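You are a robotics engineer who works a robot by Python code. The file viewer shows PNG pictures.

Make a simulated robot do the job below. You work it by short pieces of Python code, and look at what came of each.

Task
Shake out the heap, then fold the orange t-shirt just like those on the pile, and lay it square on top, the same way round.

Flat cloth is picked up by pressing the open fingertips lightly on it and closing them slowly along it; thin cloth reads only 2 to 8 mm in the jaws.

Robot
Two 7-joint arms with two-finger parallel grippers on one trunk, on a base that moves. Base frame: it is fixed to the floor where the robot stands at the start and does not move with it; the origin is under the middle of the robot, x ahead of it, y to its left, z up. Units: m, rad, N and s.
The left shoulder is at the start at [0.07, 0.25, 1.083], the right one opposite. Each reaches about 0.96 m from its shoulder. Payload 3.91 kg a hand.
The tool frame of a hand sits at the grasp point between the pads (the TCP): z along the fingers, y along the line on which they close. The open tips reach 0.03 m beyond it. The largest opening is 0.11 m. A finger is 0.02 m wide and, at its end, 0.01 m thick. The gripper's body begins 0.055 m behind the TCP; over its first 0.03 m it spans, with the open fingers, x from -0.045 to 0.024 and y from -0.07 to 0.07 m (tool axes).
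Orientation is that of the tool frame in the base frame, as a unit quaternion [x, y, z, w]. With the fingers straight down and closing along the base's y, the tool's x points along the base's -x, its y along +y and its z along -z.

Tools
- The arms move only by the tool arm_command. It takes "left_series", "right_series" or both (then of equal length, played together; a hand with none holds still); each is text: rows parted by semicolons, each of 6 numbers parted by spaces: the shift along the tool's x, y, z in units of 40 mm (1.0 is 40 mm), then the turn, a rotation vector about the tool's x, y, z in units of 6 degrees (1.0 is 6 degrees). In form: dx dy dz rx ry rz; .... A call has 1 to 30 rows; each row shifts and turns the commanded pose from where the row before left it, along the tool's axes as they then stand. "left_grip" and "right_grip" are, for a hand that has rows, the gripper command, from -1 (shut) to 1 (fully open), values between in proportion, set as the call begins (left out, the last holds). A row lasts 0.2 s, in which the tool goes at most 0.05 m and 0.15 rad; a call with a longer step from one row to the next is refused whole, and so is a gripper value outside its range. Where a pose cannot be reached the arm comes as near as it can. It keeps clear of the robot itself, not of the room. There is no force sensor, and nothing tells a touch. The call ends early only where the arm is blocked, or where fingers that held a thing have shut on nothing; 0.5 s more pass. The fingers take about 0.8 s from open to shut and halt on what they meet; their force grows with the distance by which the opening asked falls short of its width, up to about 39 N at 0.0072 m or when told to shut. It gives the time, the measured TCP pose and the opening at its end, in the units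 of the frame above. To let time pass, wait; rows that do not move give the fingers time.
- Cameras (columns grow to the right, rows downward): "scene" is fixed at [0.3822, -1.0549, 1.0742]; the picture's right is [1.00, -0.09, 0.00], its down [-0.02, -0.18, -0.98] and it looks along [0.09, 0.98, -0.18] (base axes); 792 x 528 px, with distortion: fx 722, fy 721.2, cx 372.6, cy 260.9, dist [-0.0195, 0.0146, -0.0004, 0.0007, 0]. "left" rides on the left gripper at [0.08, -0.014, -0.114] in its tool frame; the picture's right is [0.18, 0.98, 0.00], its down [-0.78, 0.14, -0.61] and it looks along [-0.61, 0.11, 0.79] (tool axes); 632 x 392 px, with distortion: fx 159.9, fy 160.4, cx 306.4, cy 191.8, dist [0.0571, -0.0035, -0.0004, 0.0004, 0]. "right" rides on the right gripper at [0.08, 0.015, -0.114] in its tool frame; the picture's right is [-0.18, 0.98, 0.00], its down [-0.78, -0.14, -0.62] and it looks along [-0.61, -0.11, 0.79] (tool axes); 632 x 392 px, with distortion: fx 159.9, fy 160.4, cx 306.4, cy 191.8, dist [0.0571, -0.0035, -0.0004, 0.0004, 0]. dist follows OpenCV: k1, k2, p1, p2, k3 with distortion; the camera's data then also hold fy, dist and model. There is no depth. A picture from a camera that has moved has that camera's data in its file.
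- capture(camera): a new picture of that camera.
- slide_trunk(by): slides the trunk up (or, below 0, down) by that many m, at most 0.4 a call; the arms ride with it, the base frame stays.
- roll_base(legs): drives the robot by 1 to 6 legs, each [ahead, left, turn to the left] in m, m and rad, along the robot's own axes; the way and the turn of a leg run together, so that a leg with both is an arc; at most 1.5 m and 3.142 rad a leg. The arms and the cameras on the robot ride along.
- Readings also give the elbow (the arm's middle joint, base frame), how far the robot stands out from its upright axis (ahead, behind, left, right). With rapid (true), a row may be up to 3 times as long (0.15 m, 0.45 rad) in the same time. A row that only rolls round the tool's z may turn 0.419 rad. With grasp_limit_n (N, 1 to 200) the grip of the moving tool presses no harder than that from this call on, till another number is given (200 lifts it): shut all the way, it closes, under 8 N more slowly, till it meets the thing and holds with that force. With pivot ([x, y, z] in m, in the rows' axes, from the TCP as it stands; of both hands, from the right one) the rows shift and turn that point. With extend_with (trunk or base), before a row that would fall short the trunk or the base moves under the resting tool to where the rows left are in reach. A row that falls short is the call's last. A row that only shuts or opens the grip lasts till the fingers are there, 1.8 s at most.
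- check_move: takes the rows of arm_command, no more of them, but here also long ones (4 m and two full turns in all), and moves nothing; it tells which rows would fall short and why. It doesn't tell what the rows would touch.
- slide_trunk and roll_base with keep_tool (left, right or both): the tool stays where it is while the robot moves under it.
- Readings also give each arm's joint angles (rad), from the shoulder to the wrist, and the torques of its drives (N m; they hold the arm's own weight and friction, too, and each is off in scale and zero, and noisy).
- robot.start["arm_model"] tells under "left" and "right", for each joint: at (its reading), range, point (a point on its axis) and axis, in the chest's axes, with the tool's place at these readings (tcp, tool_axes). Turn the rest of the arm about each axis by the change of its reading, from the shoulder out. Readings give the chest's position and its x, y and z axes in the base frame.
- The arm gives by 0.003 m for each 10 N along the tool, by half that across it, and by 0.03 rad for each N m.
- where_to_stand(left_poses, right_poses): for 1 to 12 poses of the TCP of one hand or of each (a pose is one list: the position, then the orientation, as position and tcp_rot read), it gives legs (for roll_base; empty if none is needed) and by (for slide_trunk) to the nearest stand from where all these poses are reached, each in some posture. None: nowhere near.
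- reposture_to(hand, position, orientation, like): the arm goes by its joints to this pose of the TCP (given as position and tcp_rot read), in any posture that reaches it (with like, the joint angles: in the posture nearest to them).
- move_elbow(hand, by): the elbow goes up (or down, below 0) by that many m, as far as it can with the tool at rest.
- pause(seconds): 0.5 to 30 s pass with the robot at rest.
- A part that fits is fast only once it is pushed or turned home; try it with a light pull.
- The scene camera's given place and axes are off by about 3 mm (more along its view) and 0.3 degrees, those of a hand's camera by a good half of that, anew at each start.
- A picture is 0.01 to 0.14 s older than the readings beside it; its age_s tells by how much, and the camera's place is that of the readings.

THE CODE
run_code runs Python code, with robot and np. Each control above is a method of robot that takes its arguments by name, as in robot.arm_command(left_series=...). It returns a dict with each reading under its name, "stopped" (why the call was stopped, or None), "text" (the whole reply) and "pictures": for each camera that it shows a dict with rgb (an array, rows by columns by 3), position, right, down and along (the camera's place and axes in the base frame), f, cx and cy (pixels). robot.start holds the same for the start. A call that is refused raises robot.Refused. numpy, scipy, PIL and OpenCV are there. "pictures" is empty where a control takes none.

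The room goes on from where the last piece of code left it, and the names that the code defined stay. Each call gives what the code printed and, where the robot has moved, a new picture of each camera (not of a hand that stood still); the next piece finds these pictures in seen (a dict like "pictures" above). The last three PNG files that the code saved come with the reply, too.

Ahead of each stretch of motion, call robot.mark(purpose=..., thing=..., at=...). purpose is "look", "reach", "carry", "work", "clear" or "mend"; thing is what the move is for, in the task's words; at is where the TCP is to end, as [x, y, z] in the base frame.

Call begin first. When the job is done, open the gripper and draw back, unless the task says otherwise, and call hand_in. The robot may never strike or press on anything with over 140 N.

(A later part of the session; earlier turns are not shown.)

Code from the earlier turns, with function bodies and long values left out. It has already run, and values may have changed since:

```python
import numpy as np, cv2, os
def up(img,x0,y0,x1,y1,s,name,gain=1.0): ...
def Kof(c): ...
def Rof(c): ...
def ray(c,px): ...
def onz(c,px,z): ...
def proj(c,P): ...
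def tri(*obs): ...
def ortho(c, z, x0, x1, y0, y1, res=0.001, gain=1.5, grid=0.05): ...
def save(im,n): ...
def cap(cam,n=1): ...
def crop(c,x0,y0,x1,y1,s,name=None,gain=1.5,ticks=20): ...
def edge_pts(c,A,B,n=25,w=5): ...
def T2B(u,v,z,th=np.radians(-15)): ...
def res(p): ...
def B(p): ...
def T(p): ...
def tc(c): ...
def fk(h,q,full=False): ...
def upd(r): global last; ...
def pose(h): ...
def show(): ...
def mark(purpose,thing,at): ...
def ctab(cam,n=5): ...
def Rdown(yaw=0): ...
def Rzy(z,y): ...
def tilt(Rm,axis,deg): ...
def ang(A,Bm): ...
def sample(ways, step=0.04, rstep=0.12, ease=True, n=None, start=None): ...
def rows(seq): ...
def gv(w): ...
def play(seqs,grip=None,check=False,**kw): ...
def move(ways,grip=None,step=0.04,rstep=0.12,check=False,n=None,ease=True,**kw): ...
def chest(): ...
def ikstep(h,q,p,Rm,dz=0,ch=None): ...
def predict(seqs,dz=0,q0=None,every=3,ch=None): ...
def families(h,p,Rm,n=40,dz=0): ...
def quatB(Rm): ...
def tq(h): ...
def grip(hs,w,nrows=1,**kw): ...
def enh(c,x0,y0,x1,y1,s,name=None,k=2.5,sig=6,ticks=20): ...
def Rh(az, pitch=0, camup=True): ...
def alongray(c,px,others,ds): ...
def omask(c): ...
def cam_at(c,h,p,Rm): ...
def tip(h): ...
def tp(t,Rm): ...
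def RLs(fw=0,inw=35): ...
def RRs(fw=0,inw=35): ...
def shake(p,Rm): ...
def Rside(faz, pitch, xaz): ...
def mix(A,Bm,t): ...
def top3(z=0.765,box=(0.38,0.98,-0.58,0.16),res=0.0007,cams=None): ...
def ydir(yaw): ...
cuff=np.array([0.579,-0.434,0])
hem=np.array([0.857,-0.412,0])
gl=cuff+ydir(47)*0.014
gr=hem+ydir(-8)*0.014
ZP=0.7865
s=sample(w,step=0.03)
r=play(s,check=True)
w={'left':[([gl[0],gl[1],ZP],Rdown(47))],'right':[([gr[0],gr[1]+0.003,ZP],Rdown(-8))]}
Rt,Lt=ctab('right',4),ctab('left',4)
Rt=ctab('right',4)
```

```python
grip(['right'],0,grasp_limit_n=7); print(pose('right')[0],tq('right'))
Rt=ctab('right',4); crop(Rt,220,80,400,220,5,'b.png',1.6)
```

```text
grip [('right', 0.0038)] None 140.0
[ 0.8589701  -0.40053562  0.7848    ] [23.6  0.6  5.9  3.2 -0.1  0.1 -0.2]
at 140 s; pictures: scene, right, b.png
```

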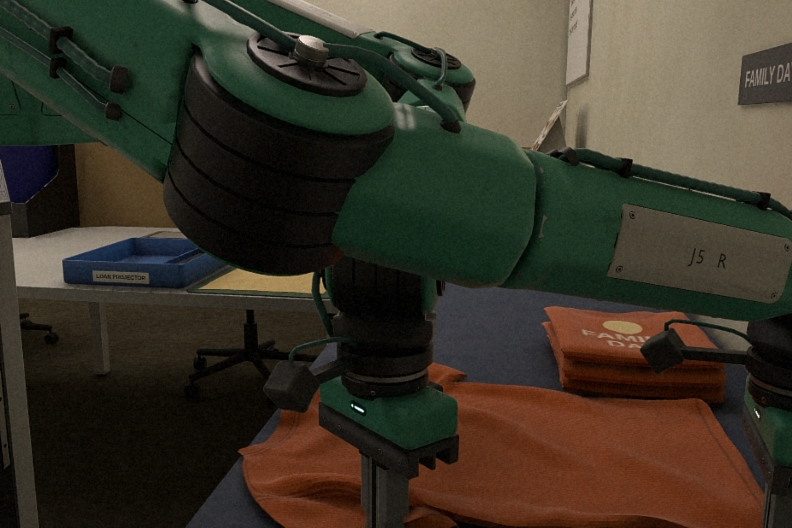

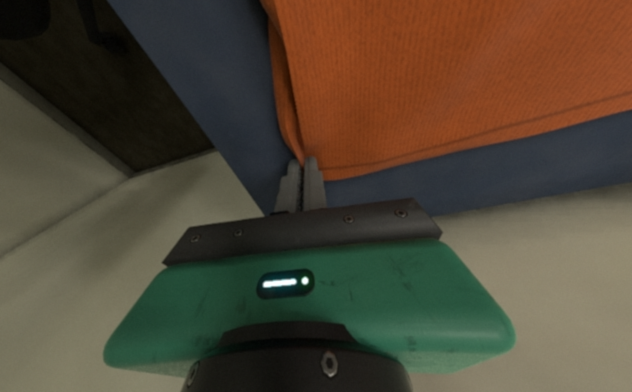

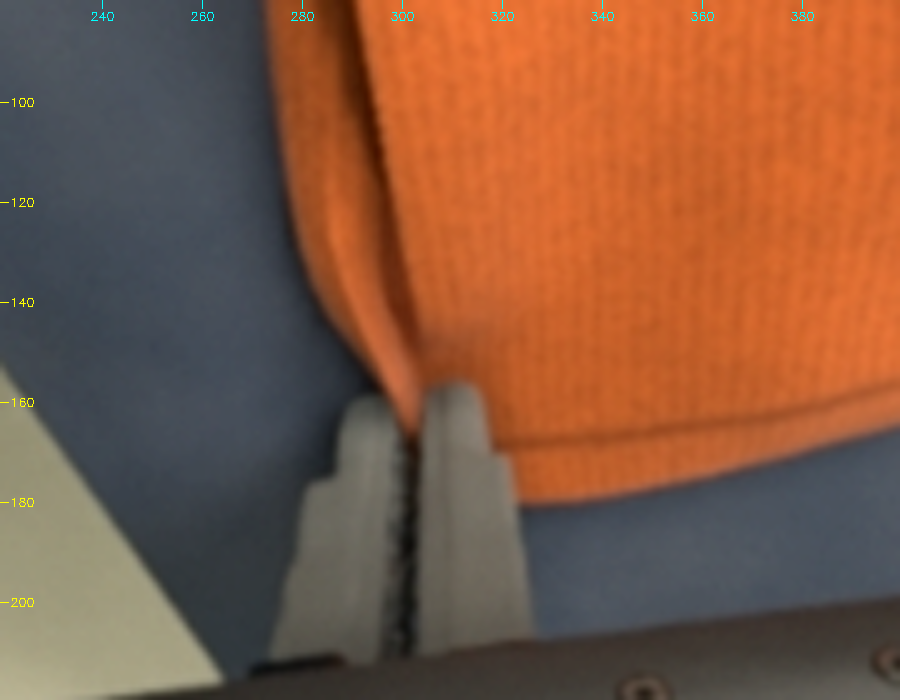

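```python
w={'left':[([0.567,-0.44,0.803],Rdown(42)),([0.562,-0.478,0.806],Rdown(30))],'right':[([0.859,-0.405,0.80],Rdown(-6)),([0.861,-0.423,0.803],Rdown(0))]}
r=move(w,check=True,step=0.015)
if 'every row' in r['text']:
    mark('work','right side of the orange t-shirt',w['left'][-1][0]); move(w,step=0.015,grasp_limit_n=20); show()
    St,Rt,Lt=ctab('scene',6),ctab('right',5),ctab('left',5); top3(0.763)
```

```text
6 rows; every row is in reach
left p [ 0.563  -0.4786  0.8054] z [ 0.01  0.   -1.  ] y [-0.5   0.87 -0.  ] w 0.0031 q [ 1.2  -0.34 -1.88  1.14 -1.83  1.26 -1.04] elb [ 0.54 -0.13  1.11]
right p [ 0.861  -0.424   0.8002] z [-0.  0. -1.] y [0. 1. 0.] w 0.0032 q [ 1.05  0.33 -1.22  0.88  1.08 -1.39  0.52] elb [ 0.53 -0.59  1.07]
clock 141.7 stopped None chest [ 0.129 -0.229  1.253]
at 142 s; pictures: scene, right, left, a.png, b.png, c.png
```

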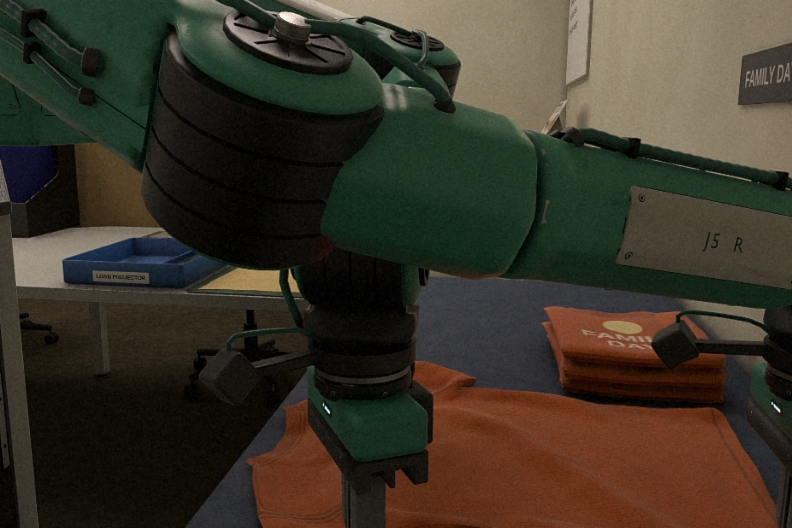

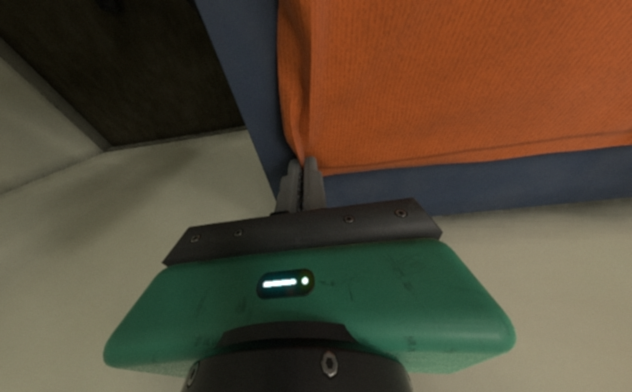

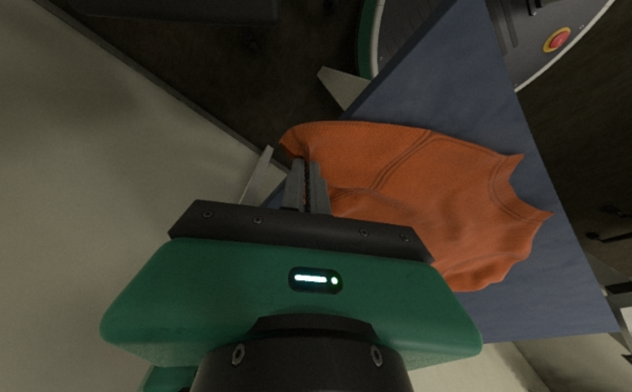

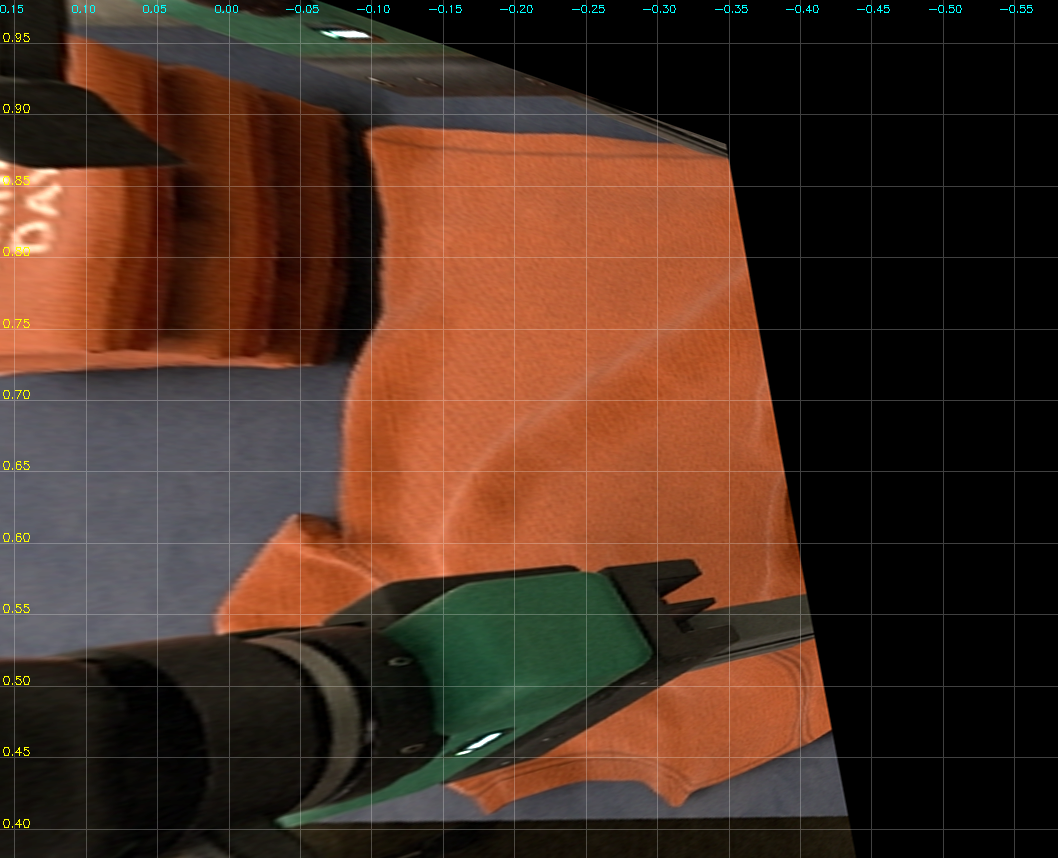

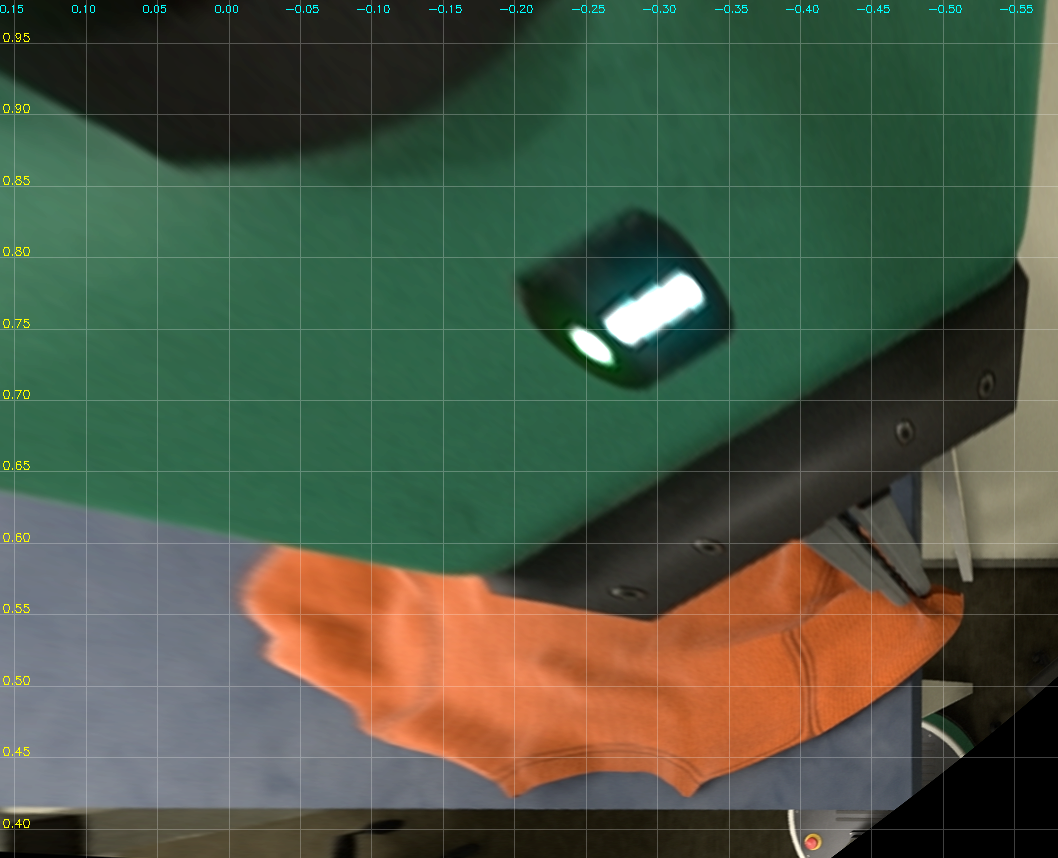

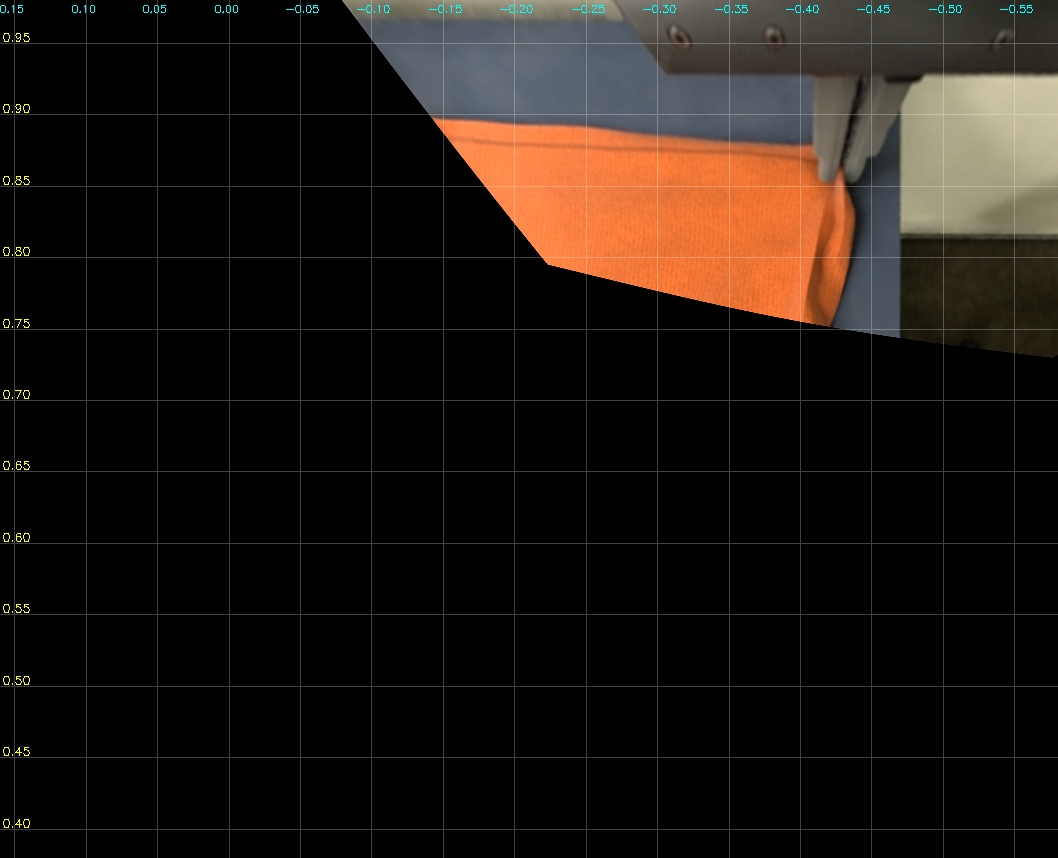

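```python
TIP=0.03
def lean(yaw,tv=0,tu=0):  # wrist leans toward +v by tv, toward the robot by tu (deg)
    return tilt(tilt(Rdown(yaw),[1,0,0],-tv),[0,1,0],-tu)
print(lean(0,25,8)[:,2])
wl=[tp([0.563,-0.44,0.835],lean(22,3)),tp([0.563,-0.36,0.868],lean(0,12)),tp([0.564,-0.28,0.83],lean(-18,24)),tp([0.566,-0.245,0.778],lean(-26,32))]
wr=[tp([0.861,-0.408,0.795],lean(0,2,2)),tp([0.862,-0.375,0.812],lean(-2,10,6)),tp([0.863,-0.340,0.795],lean(-4,20,10)),tp([0.864,-0.323,0.770],lean(-5,27,12))]
s=sample({'left':wl,'right':wr},step=0.025); r=play(s,check=True)
if 'every row' in r['text']:
    mark('work','right side of the orange t-shirt',s['left'][-1][0]); play(s); show()
    St,Rt,Lt=ctab('scene',6),ctab('right',5),ctab('left',5); top3(0.768)
```

```text
[ 0.12613367 -0.42261826 -0.89748766]
14 rows; every row is in reach
left p [ 0.5656 -0.2286  0.8041] z [-0.   -0.53 -0.85] y [ 0.44  0.76 -0.48] w 0.0031 q [ 1.22  0.52 -1.95  1.87 -2.01  0.61 -2.12] elb [0.52 0.21 1.12]
right p [ 0.8586 -0.3075  0.7961] z [ 0.19 -0.46 -0.87] y [ 0.18  0.89 -0.43] w 0.0032 q [ 1.1  -0.   -1.47  0.73  0.7  -1.51  1.  ] elb [ 0.55 -0.45  1.07]
clock 145.7 stopped None chest [ 0.129 -0.227  1.252]
at 146 s; pictures: scene, right, left, a.png, b.png, c.png
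```

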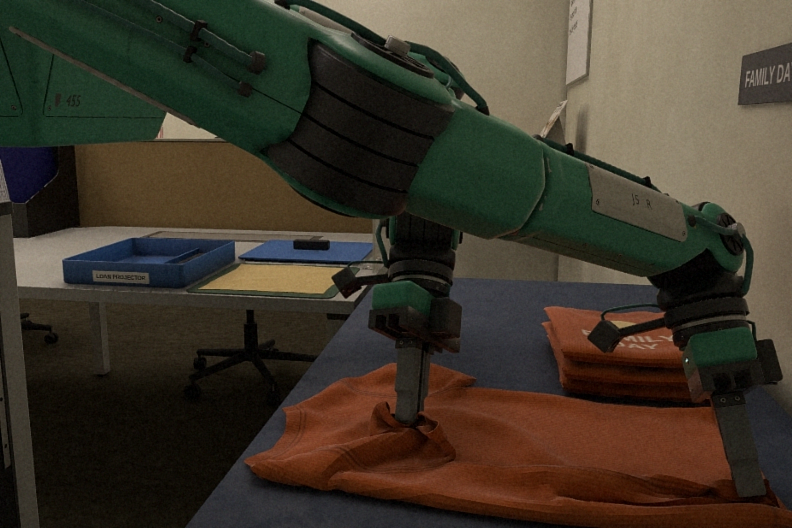

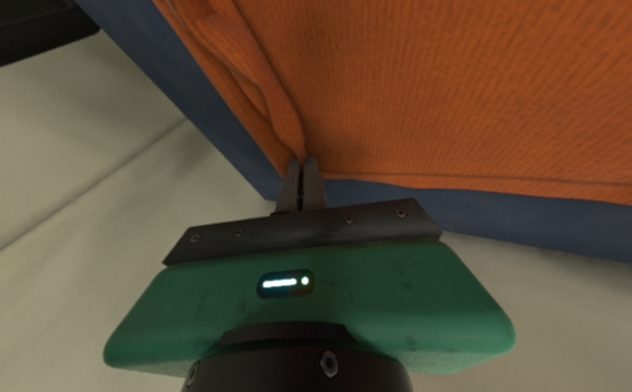

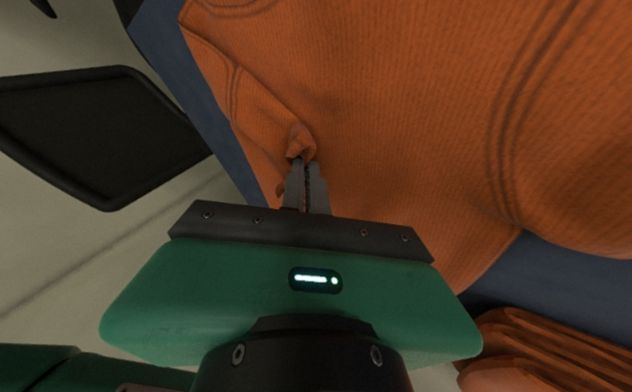

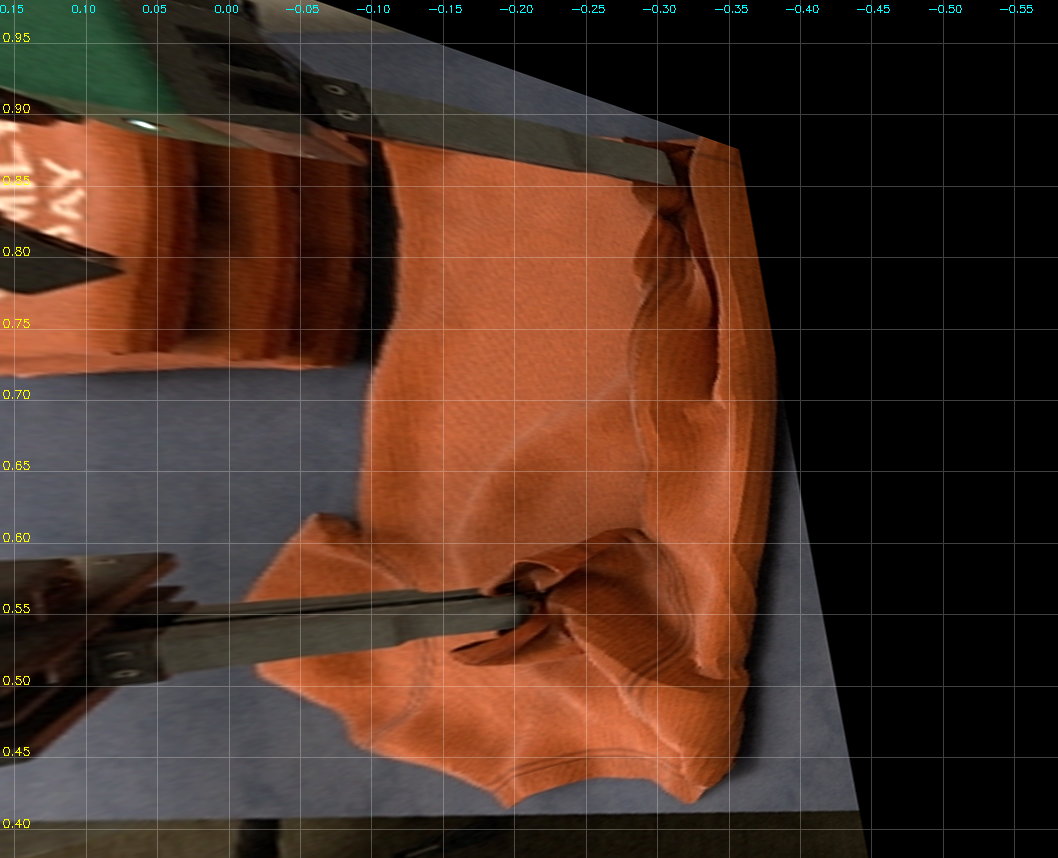

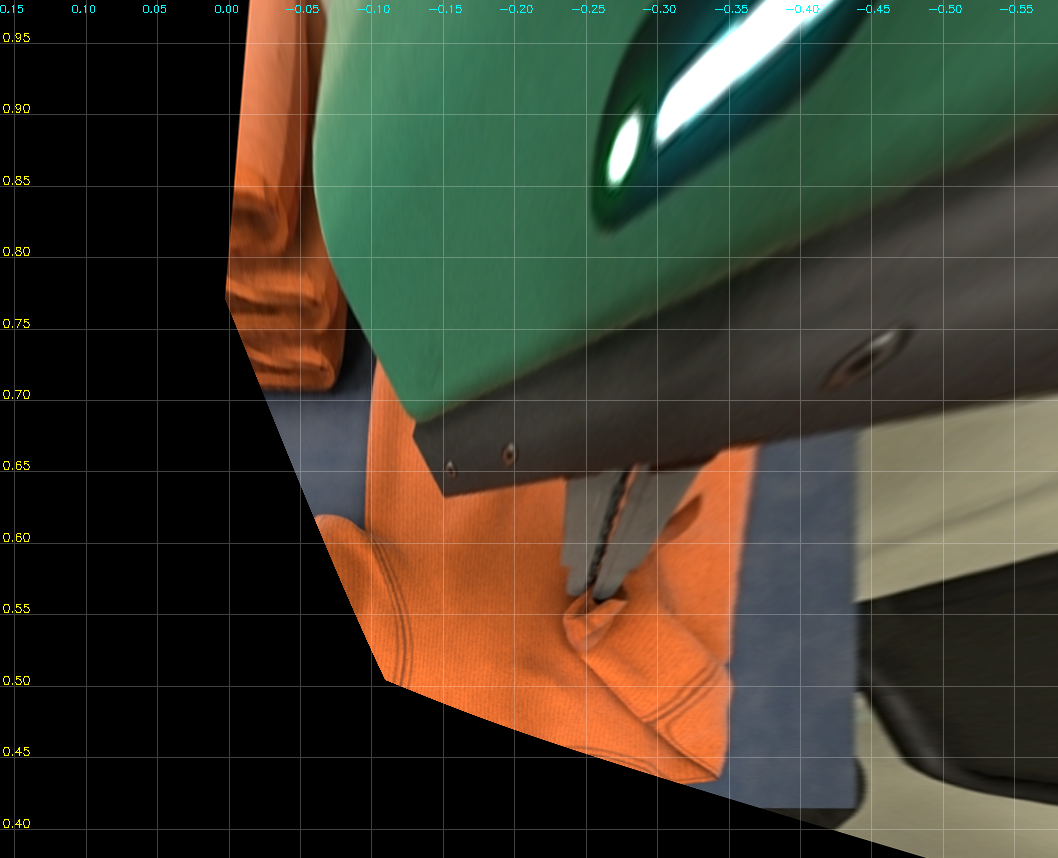

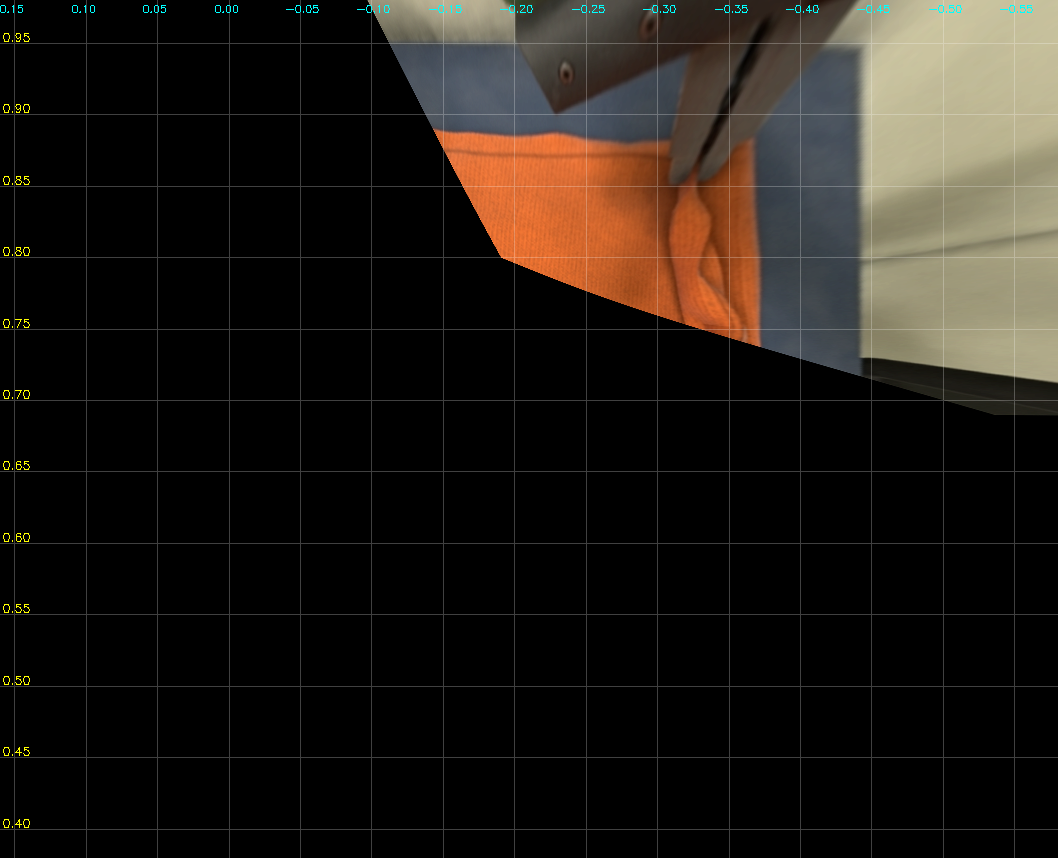

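```python
St=ctab('scene',10); enh(St,230,380,520,528,4.3,'a.png',k=0.8); enh(St,500,400,792,528,4.3,'b.png',k=0.8); enh(Rt,140,0,400,220,4,'c.png',k=0.8,sig=4)
```

```text
at 146 s; pictures: a.png, b.png, c.png
```

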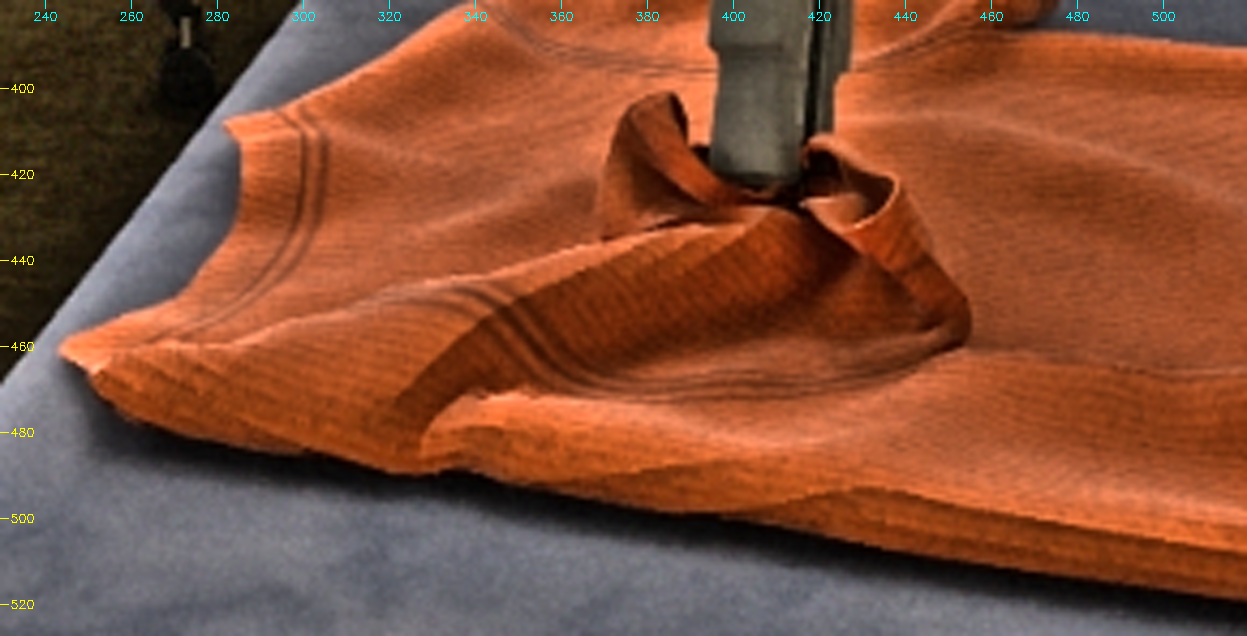

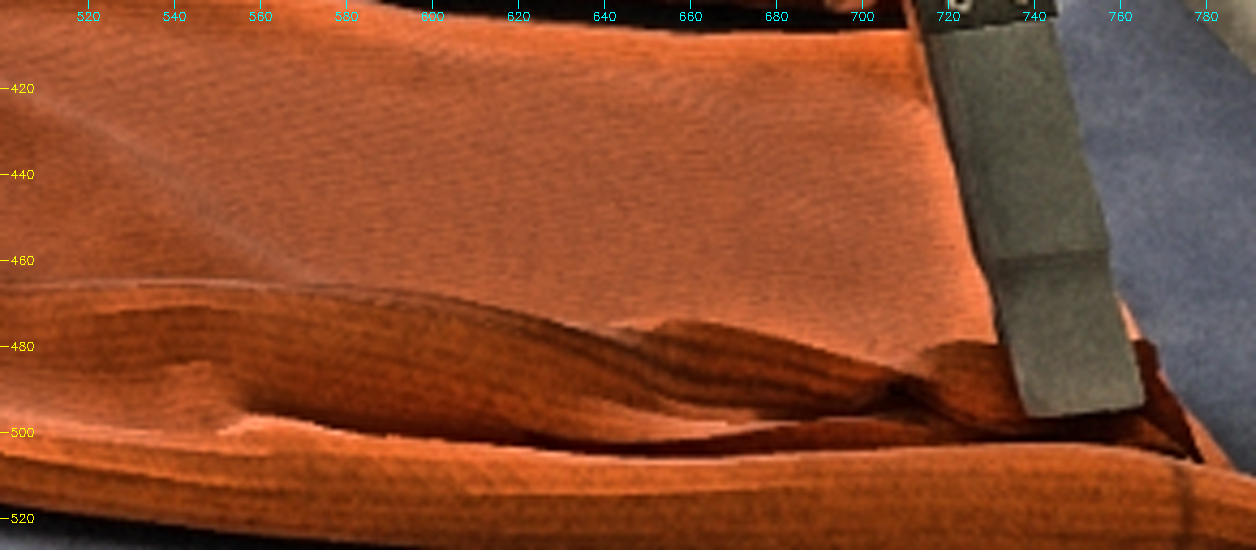

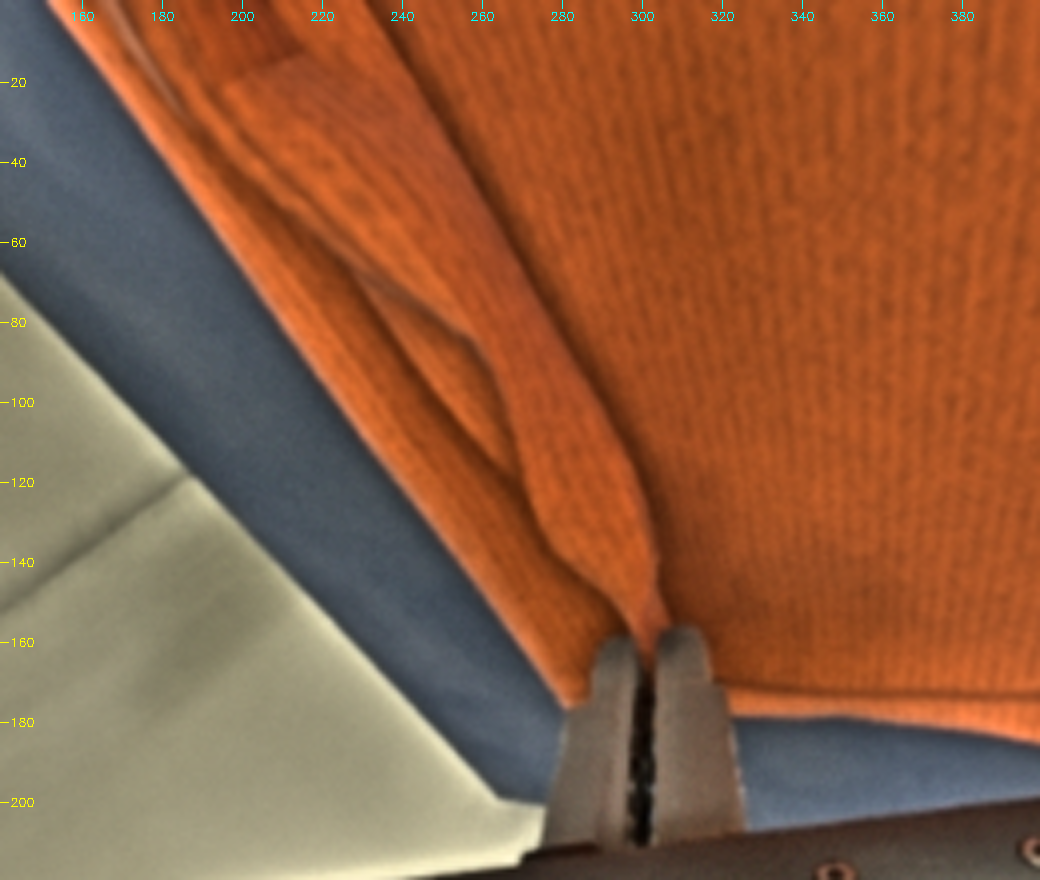

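```python
mark('clear','right side of the orange t-shirt',[0.56,-0.15,0.95])
grip(['left','right'],0.014)
pl,Rl=pose('left'); pr,Rr=pose('right')
w={'left':[(pl+[0.008,0.03,0.003],Rl),(pl+[0.012,0.05,0.03],Rl),([0.54,-0.14,0.93],lean(-20,10))],
   'right':[(pr+[0,0.028,0.004],Rr),(pr+[-0.005,0.04,0.03],Rr),([0.79,-0.29,0.95],lean(0,5,5))]}
s=sample(w,step=0.025); r=play(s,check=True)
if 'every row' in r['text']:
    play(s); show()
    St,Rt,Lt=ctab('scene',6),ctab('right',5),ctab('left',5); top3(0.766)
```

```text
grip [('left', 0.014), ('right', 0.0142)] None 151.6
10 rows; every row is in reach
left p [ 0.54   -0.1394  0.9298] z [-0.   -0.18 -0.98] y [ 0.34  0.92 -0.17] w 0.014 q [ 1.57  0.62 -1.98  2.19 -1.83  1.06 -1.89] elb [0.53 0.24 1.24]
right p [ 0.7899 -0.2906  0.9501] z [ 0.09 -0.09 -0.99] y [ 0.01  1.   -0.08] w 0.0142 q [ 1.17  0.3  -1.24  1.38  1.03 -1.71  0.98] elb [ 0.55 -0.57  1.11]
clock 154.1 stopped None chest [ 0.129 -0.227  1.251]
at 154 s; pictures: scene, right, left, a.png, b.png, c.png
```

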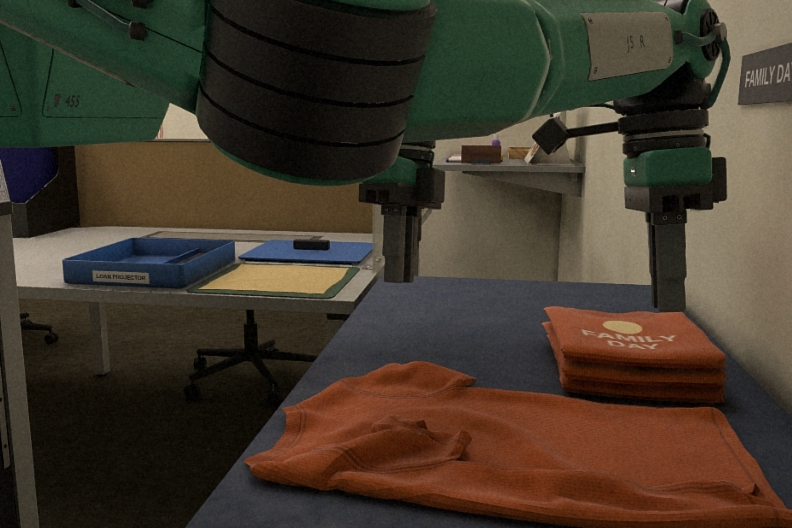

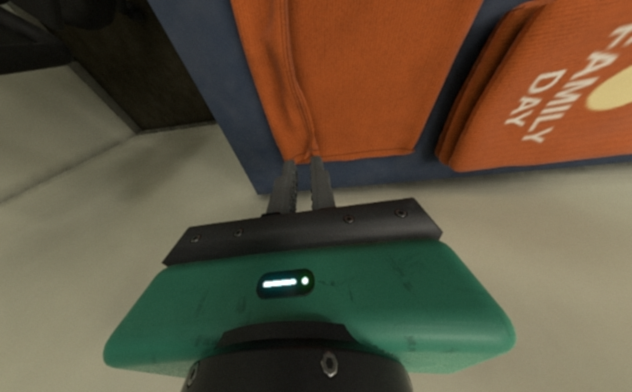

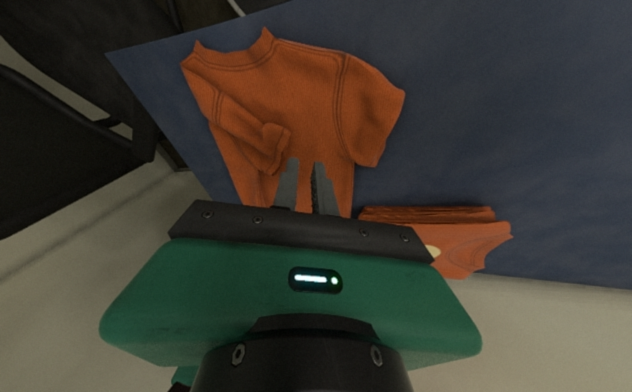

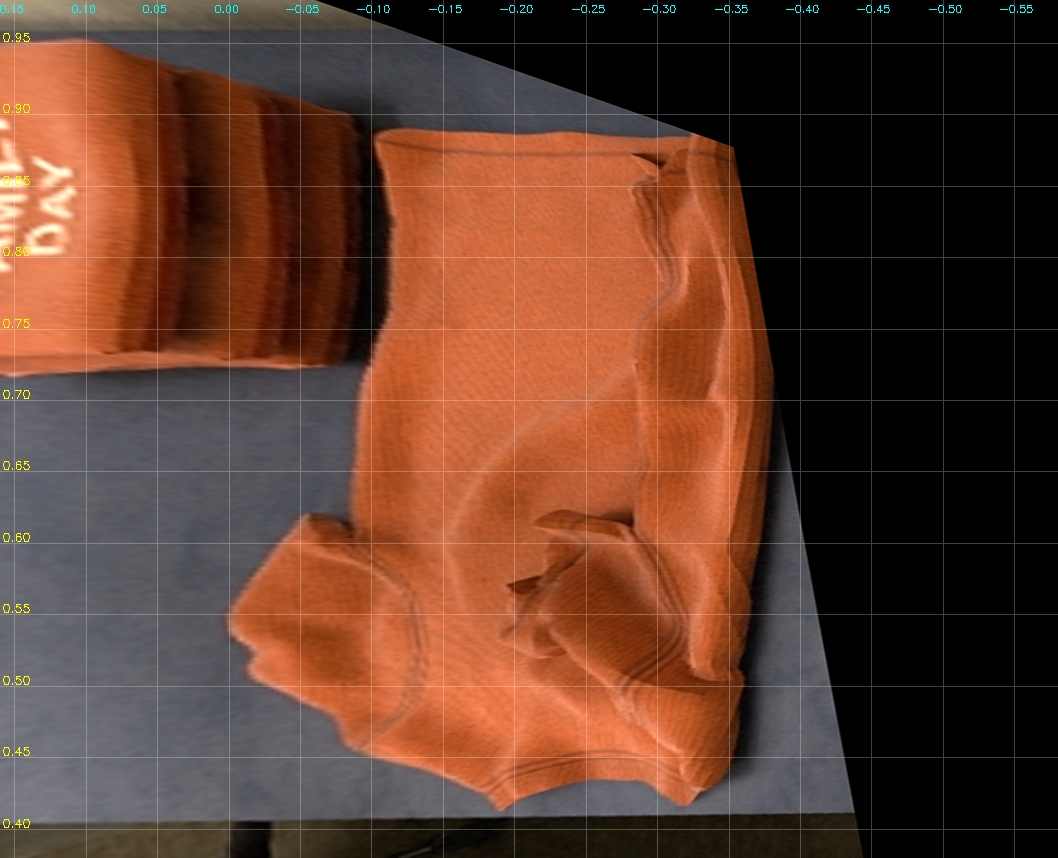

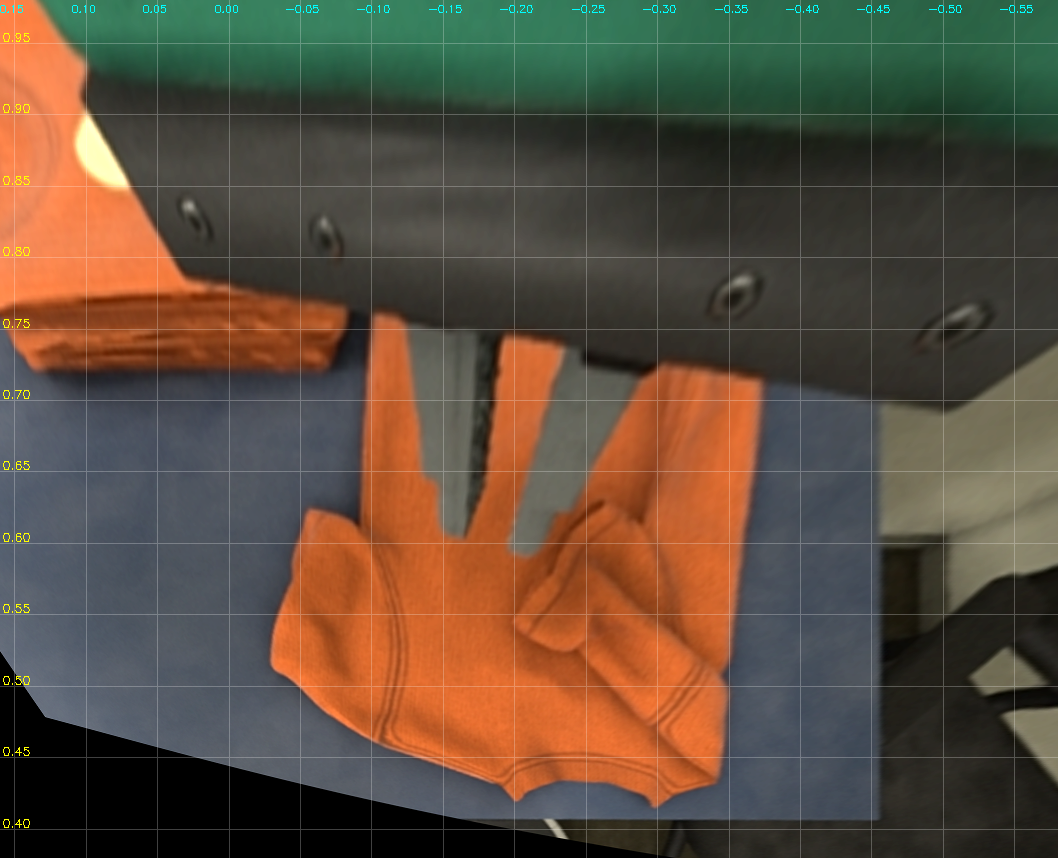

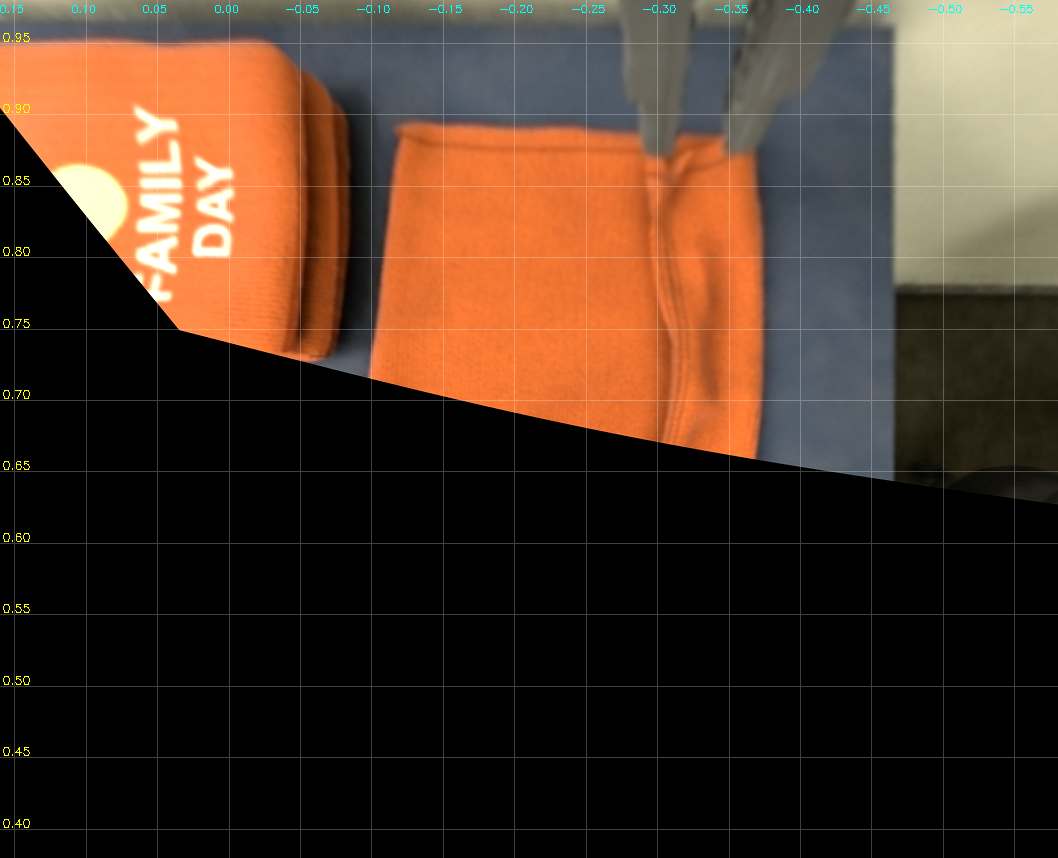

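```python
St=ctab('scene',10); Lt=ctab('left',10)
enh(St,300,340,500,440,6,'a.png',k=0.8); enh(Lt,320,40,420,180,7,'b.png',k=0.8,sig=4,ticks=10); crop(Lt,350,195,530,285,7,'c.png',1.8)
print(tri((St,(475,380)),(Lt,(376,167))),tri((St,(368,371)),(Lt,(404,92))))
print(onz(Rt,(414,151),0.765),onz(St,(717,408),0.765), tri((Rt,(414,151)),(St,(717,408))))
```

```text
(array([ 0.6221, -0.0546,  0.7651]), [0.0029, 0.0029]) (array([ 0.4974, -0.036 ,  0.7657]), [0.0166, 0.0166])
[ 0.89053101 -0.11571355  0.765     ] [ 0.8889477  -0.10248602  0.765     ] (array([ 0.8848, -0.1196,  0.772 ]), [0.001, 0.001])
at 154 s; pictures: a.png, b.png, c.png
```

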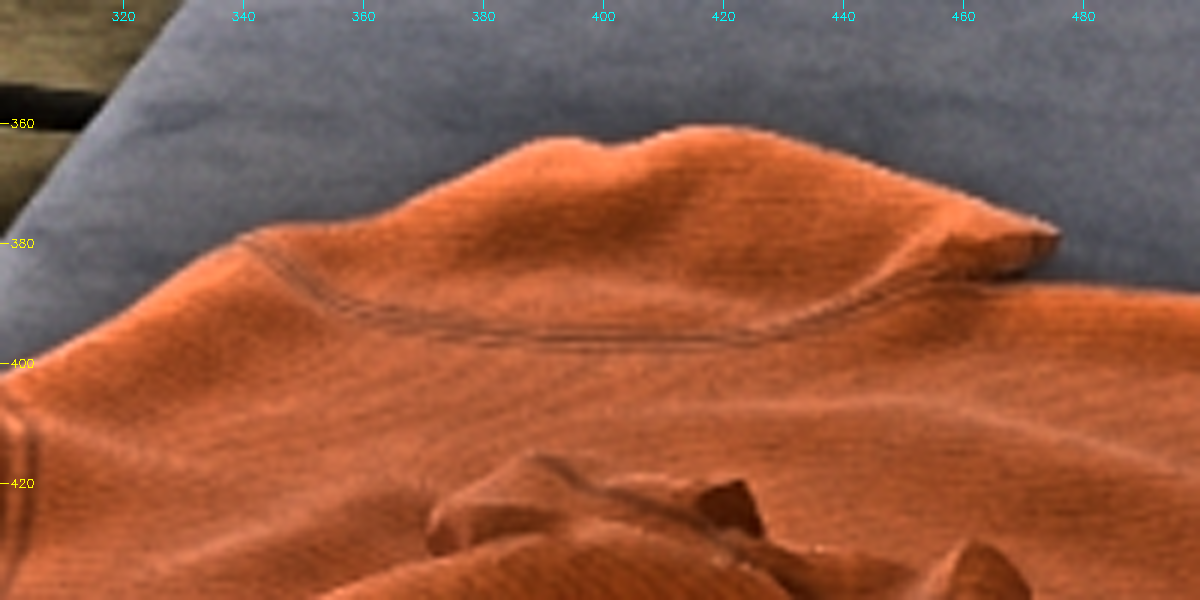

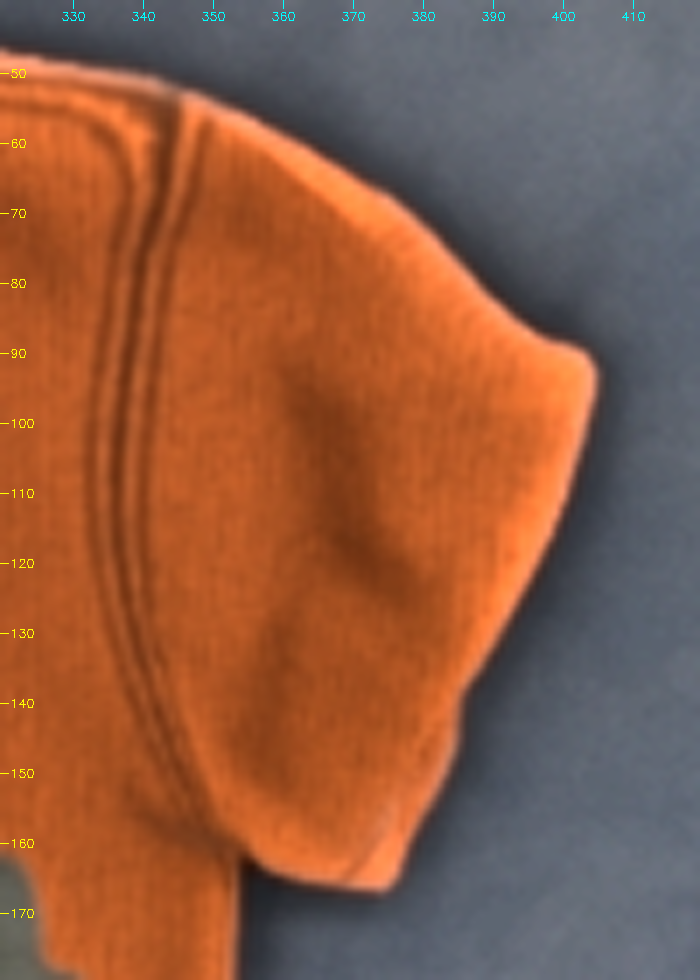

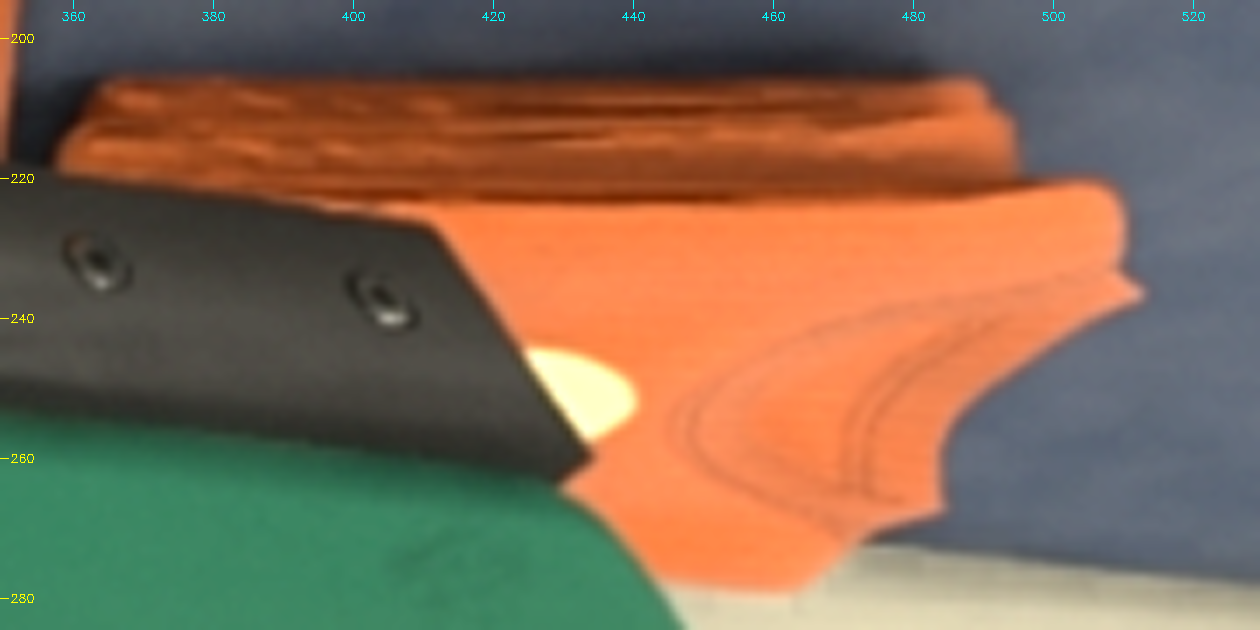

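```python
gl=np.array([0.873,-0.134]); gr=np.array([0.581,-0.060])
mark('reach','left side of the orange t-shirt',[gl[0],gl[1],0.79])
upd(robot.slide_trunk(by=-0.085)); show()
w={'left':[([0.60,-0.07,0.90],lean(-12,5)),([0.76,-0.07,0.92],Rdown(-5)),([0.86,-0.125,0.88],Rdown(-6)),([gl[0],gl[1],0.83],Rdown(-6)),([gl[0],gl[1],0.793],Rdown(-6))],
   'right':[([0.70,-0.34,0.88],Rdown(0)),([0.58,-0.30,0.88],Rdown(-4)),([0.565,-0.13,0.87],Rdown(-10)),([gr[0],gr[1],0.835],Rdown(-13)),([gr[0],gr[1],0.795],Rdown(-13))]}
s=sample(w,step=0.04); r=play(s,check=True)
print([float(round(np.linalg.norm(p-q),2)) for (p,A),(q,Bm) in zip(s['left'],s['right'])])
if 'every row' in r['text']:
    play(s,grip={'left':0.042,'right':0.044},grasp_limit_n=200); show(); print(tq('left'),tq('right'))
    Rt,Lt=ctab('right',4),ctab('left',4)
    crop(Lt,220,80,400,220,5,'a.png',1.6); crop(Rt,220,80,400,220,5,'b.png',1.6)
```

```text
left p [ 0.5392 -0.1396  0.8456] z [-0.   -0.18 -0.98] y [ 0.34  0.92 -0.17] w 0.014 q [ 1.57  0.62 -1.98  2.19 -1.82  1.06 -1.88] elb [0.53 0.24 1.16]
right p [ 0.7895 -0.2909  0.8659] z [ 0.09 -0.09 -0.99] y [ 0.01  1.   -0.09] w 0.0142 q [ 1.17  0.3  -1.24  1.38  1.03 -1.71  0.99] elb [ 0.55 -0.57  1.02]
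clock 155.7 stopped None chest [ 0.128 -0.227  1.167]
15 rows; every row is in reach
[0.29, 0.29, 0.29, 0.29, 0.27, 0.26, 0.28, 0.29, 0.3, 0.29, 0.28, 0.29, 0.3, 0.3, 0.3, 0.3]
left p [ 0.8733 -0.1327  0.7917] z [ 0.  0. -1.] y [0.1  0.99 0.  ] w 0.0419 q [ 1.44  0.16 -1.9   0.85 -1.44  1.22 -2.56] elb [0.59 0.07 1.11]
right p [ 0.5803 -0.0597  0.794 ] z [-0.  0. -1.] y [0.22 0.97 0.  ] w 0.0443 q [ 1.07 -0.07 -1.5   1.49  1.06 -1.62  1.75] elb [ 0.54 -0.43  0.98]
clock 159.2 stopped None chest [ 0.129 -0.226  1.167]
[43.6  0.2 10.2 -0.8 -0.  -0.2  0. ] [19.2 -6.4  7.7  5.1 -0.1 -0.  -0.2]
at 159 s; pictures: scene, right, left, a.png, b.png
```

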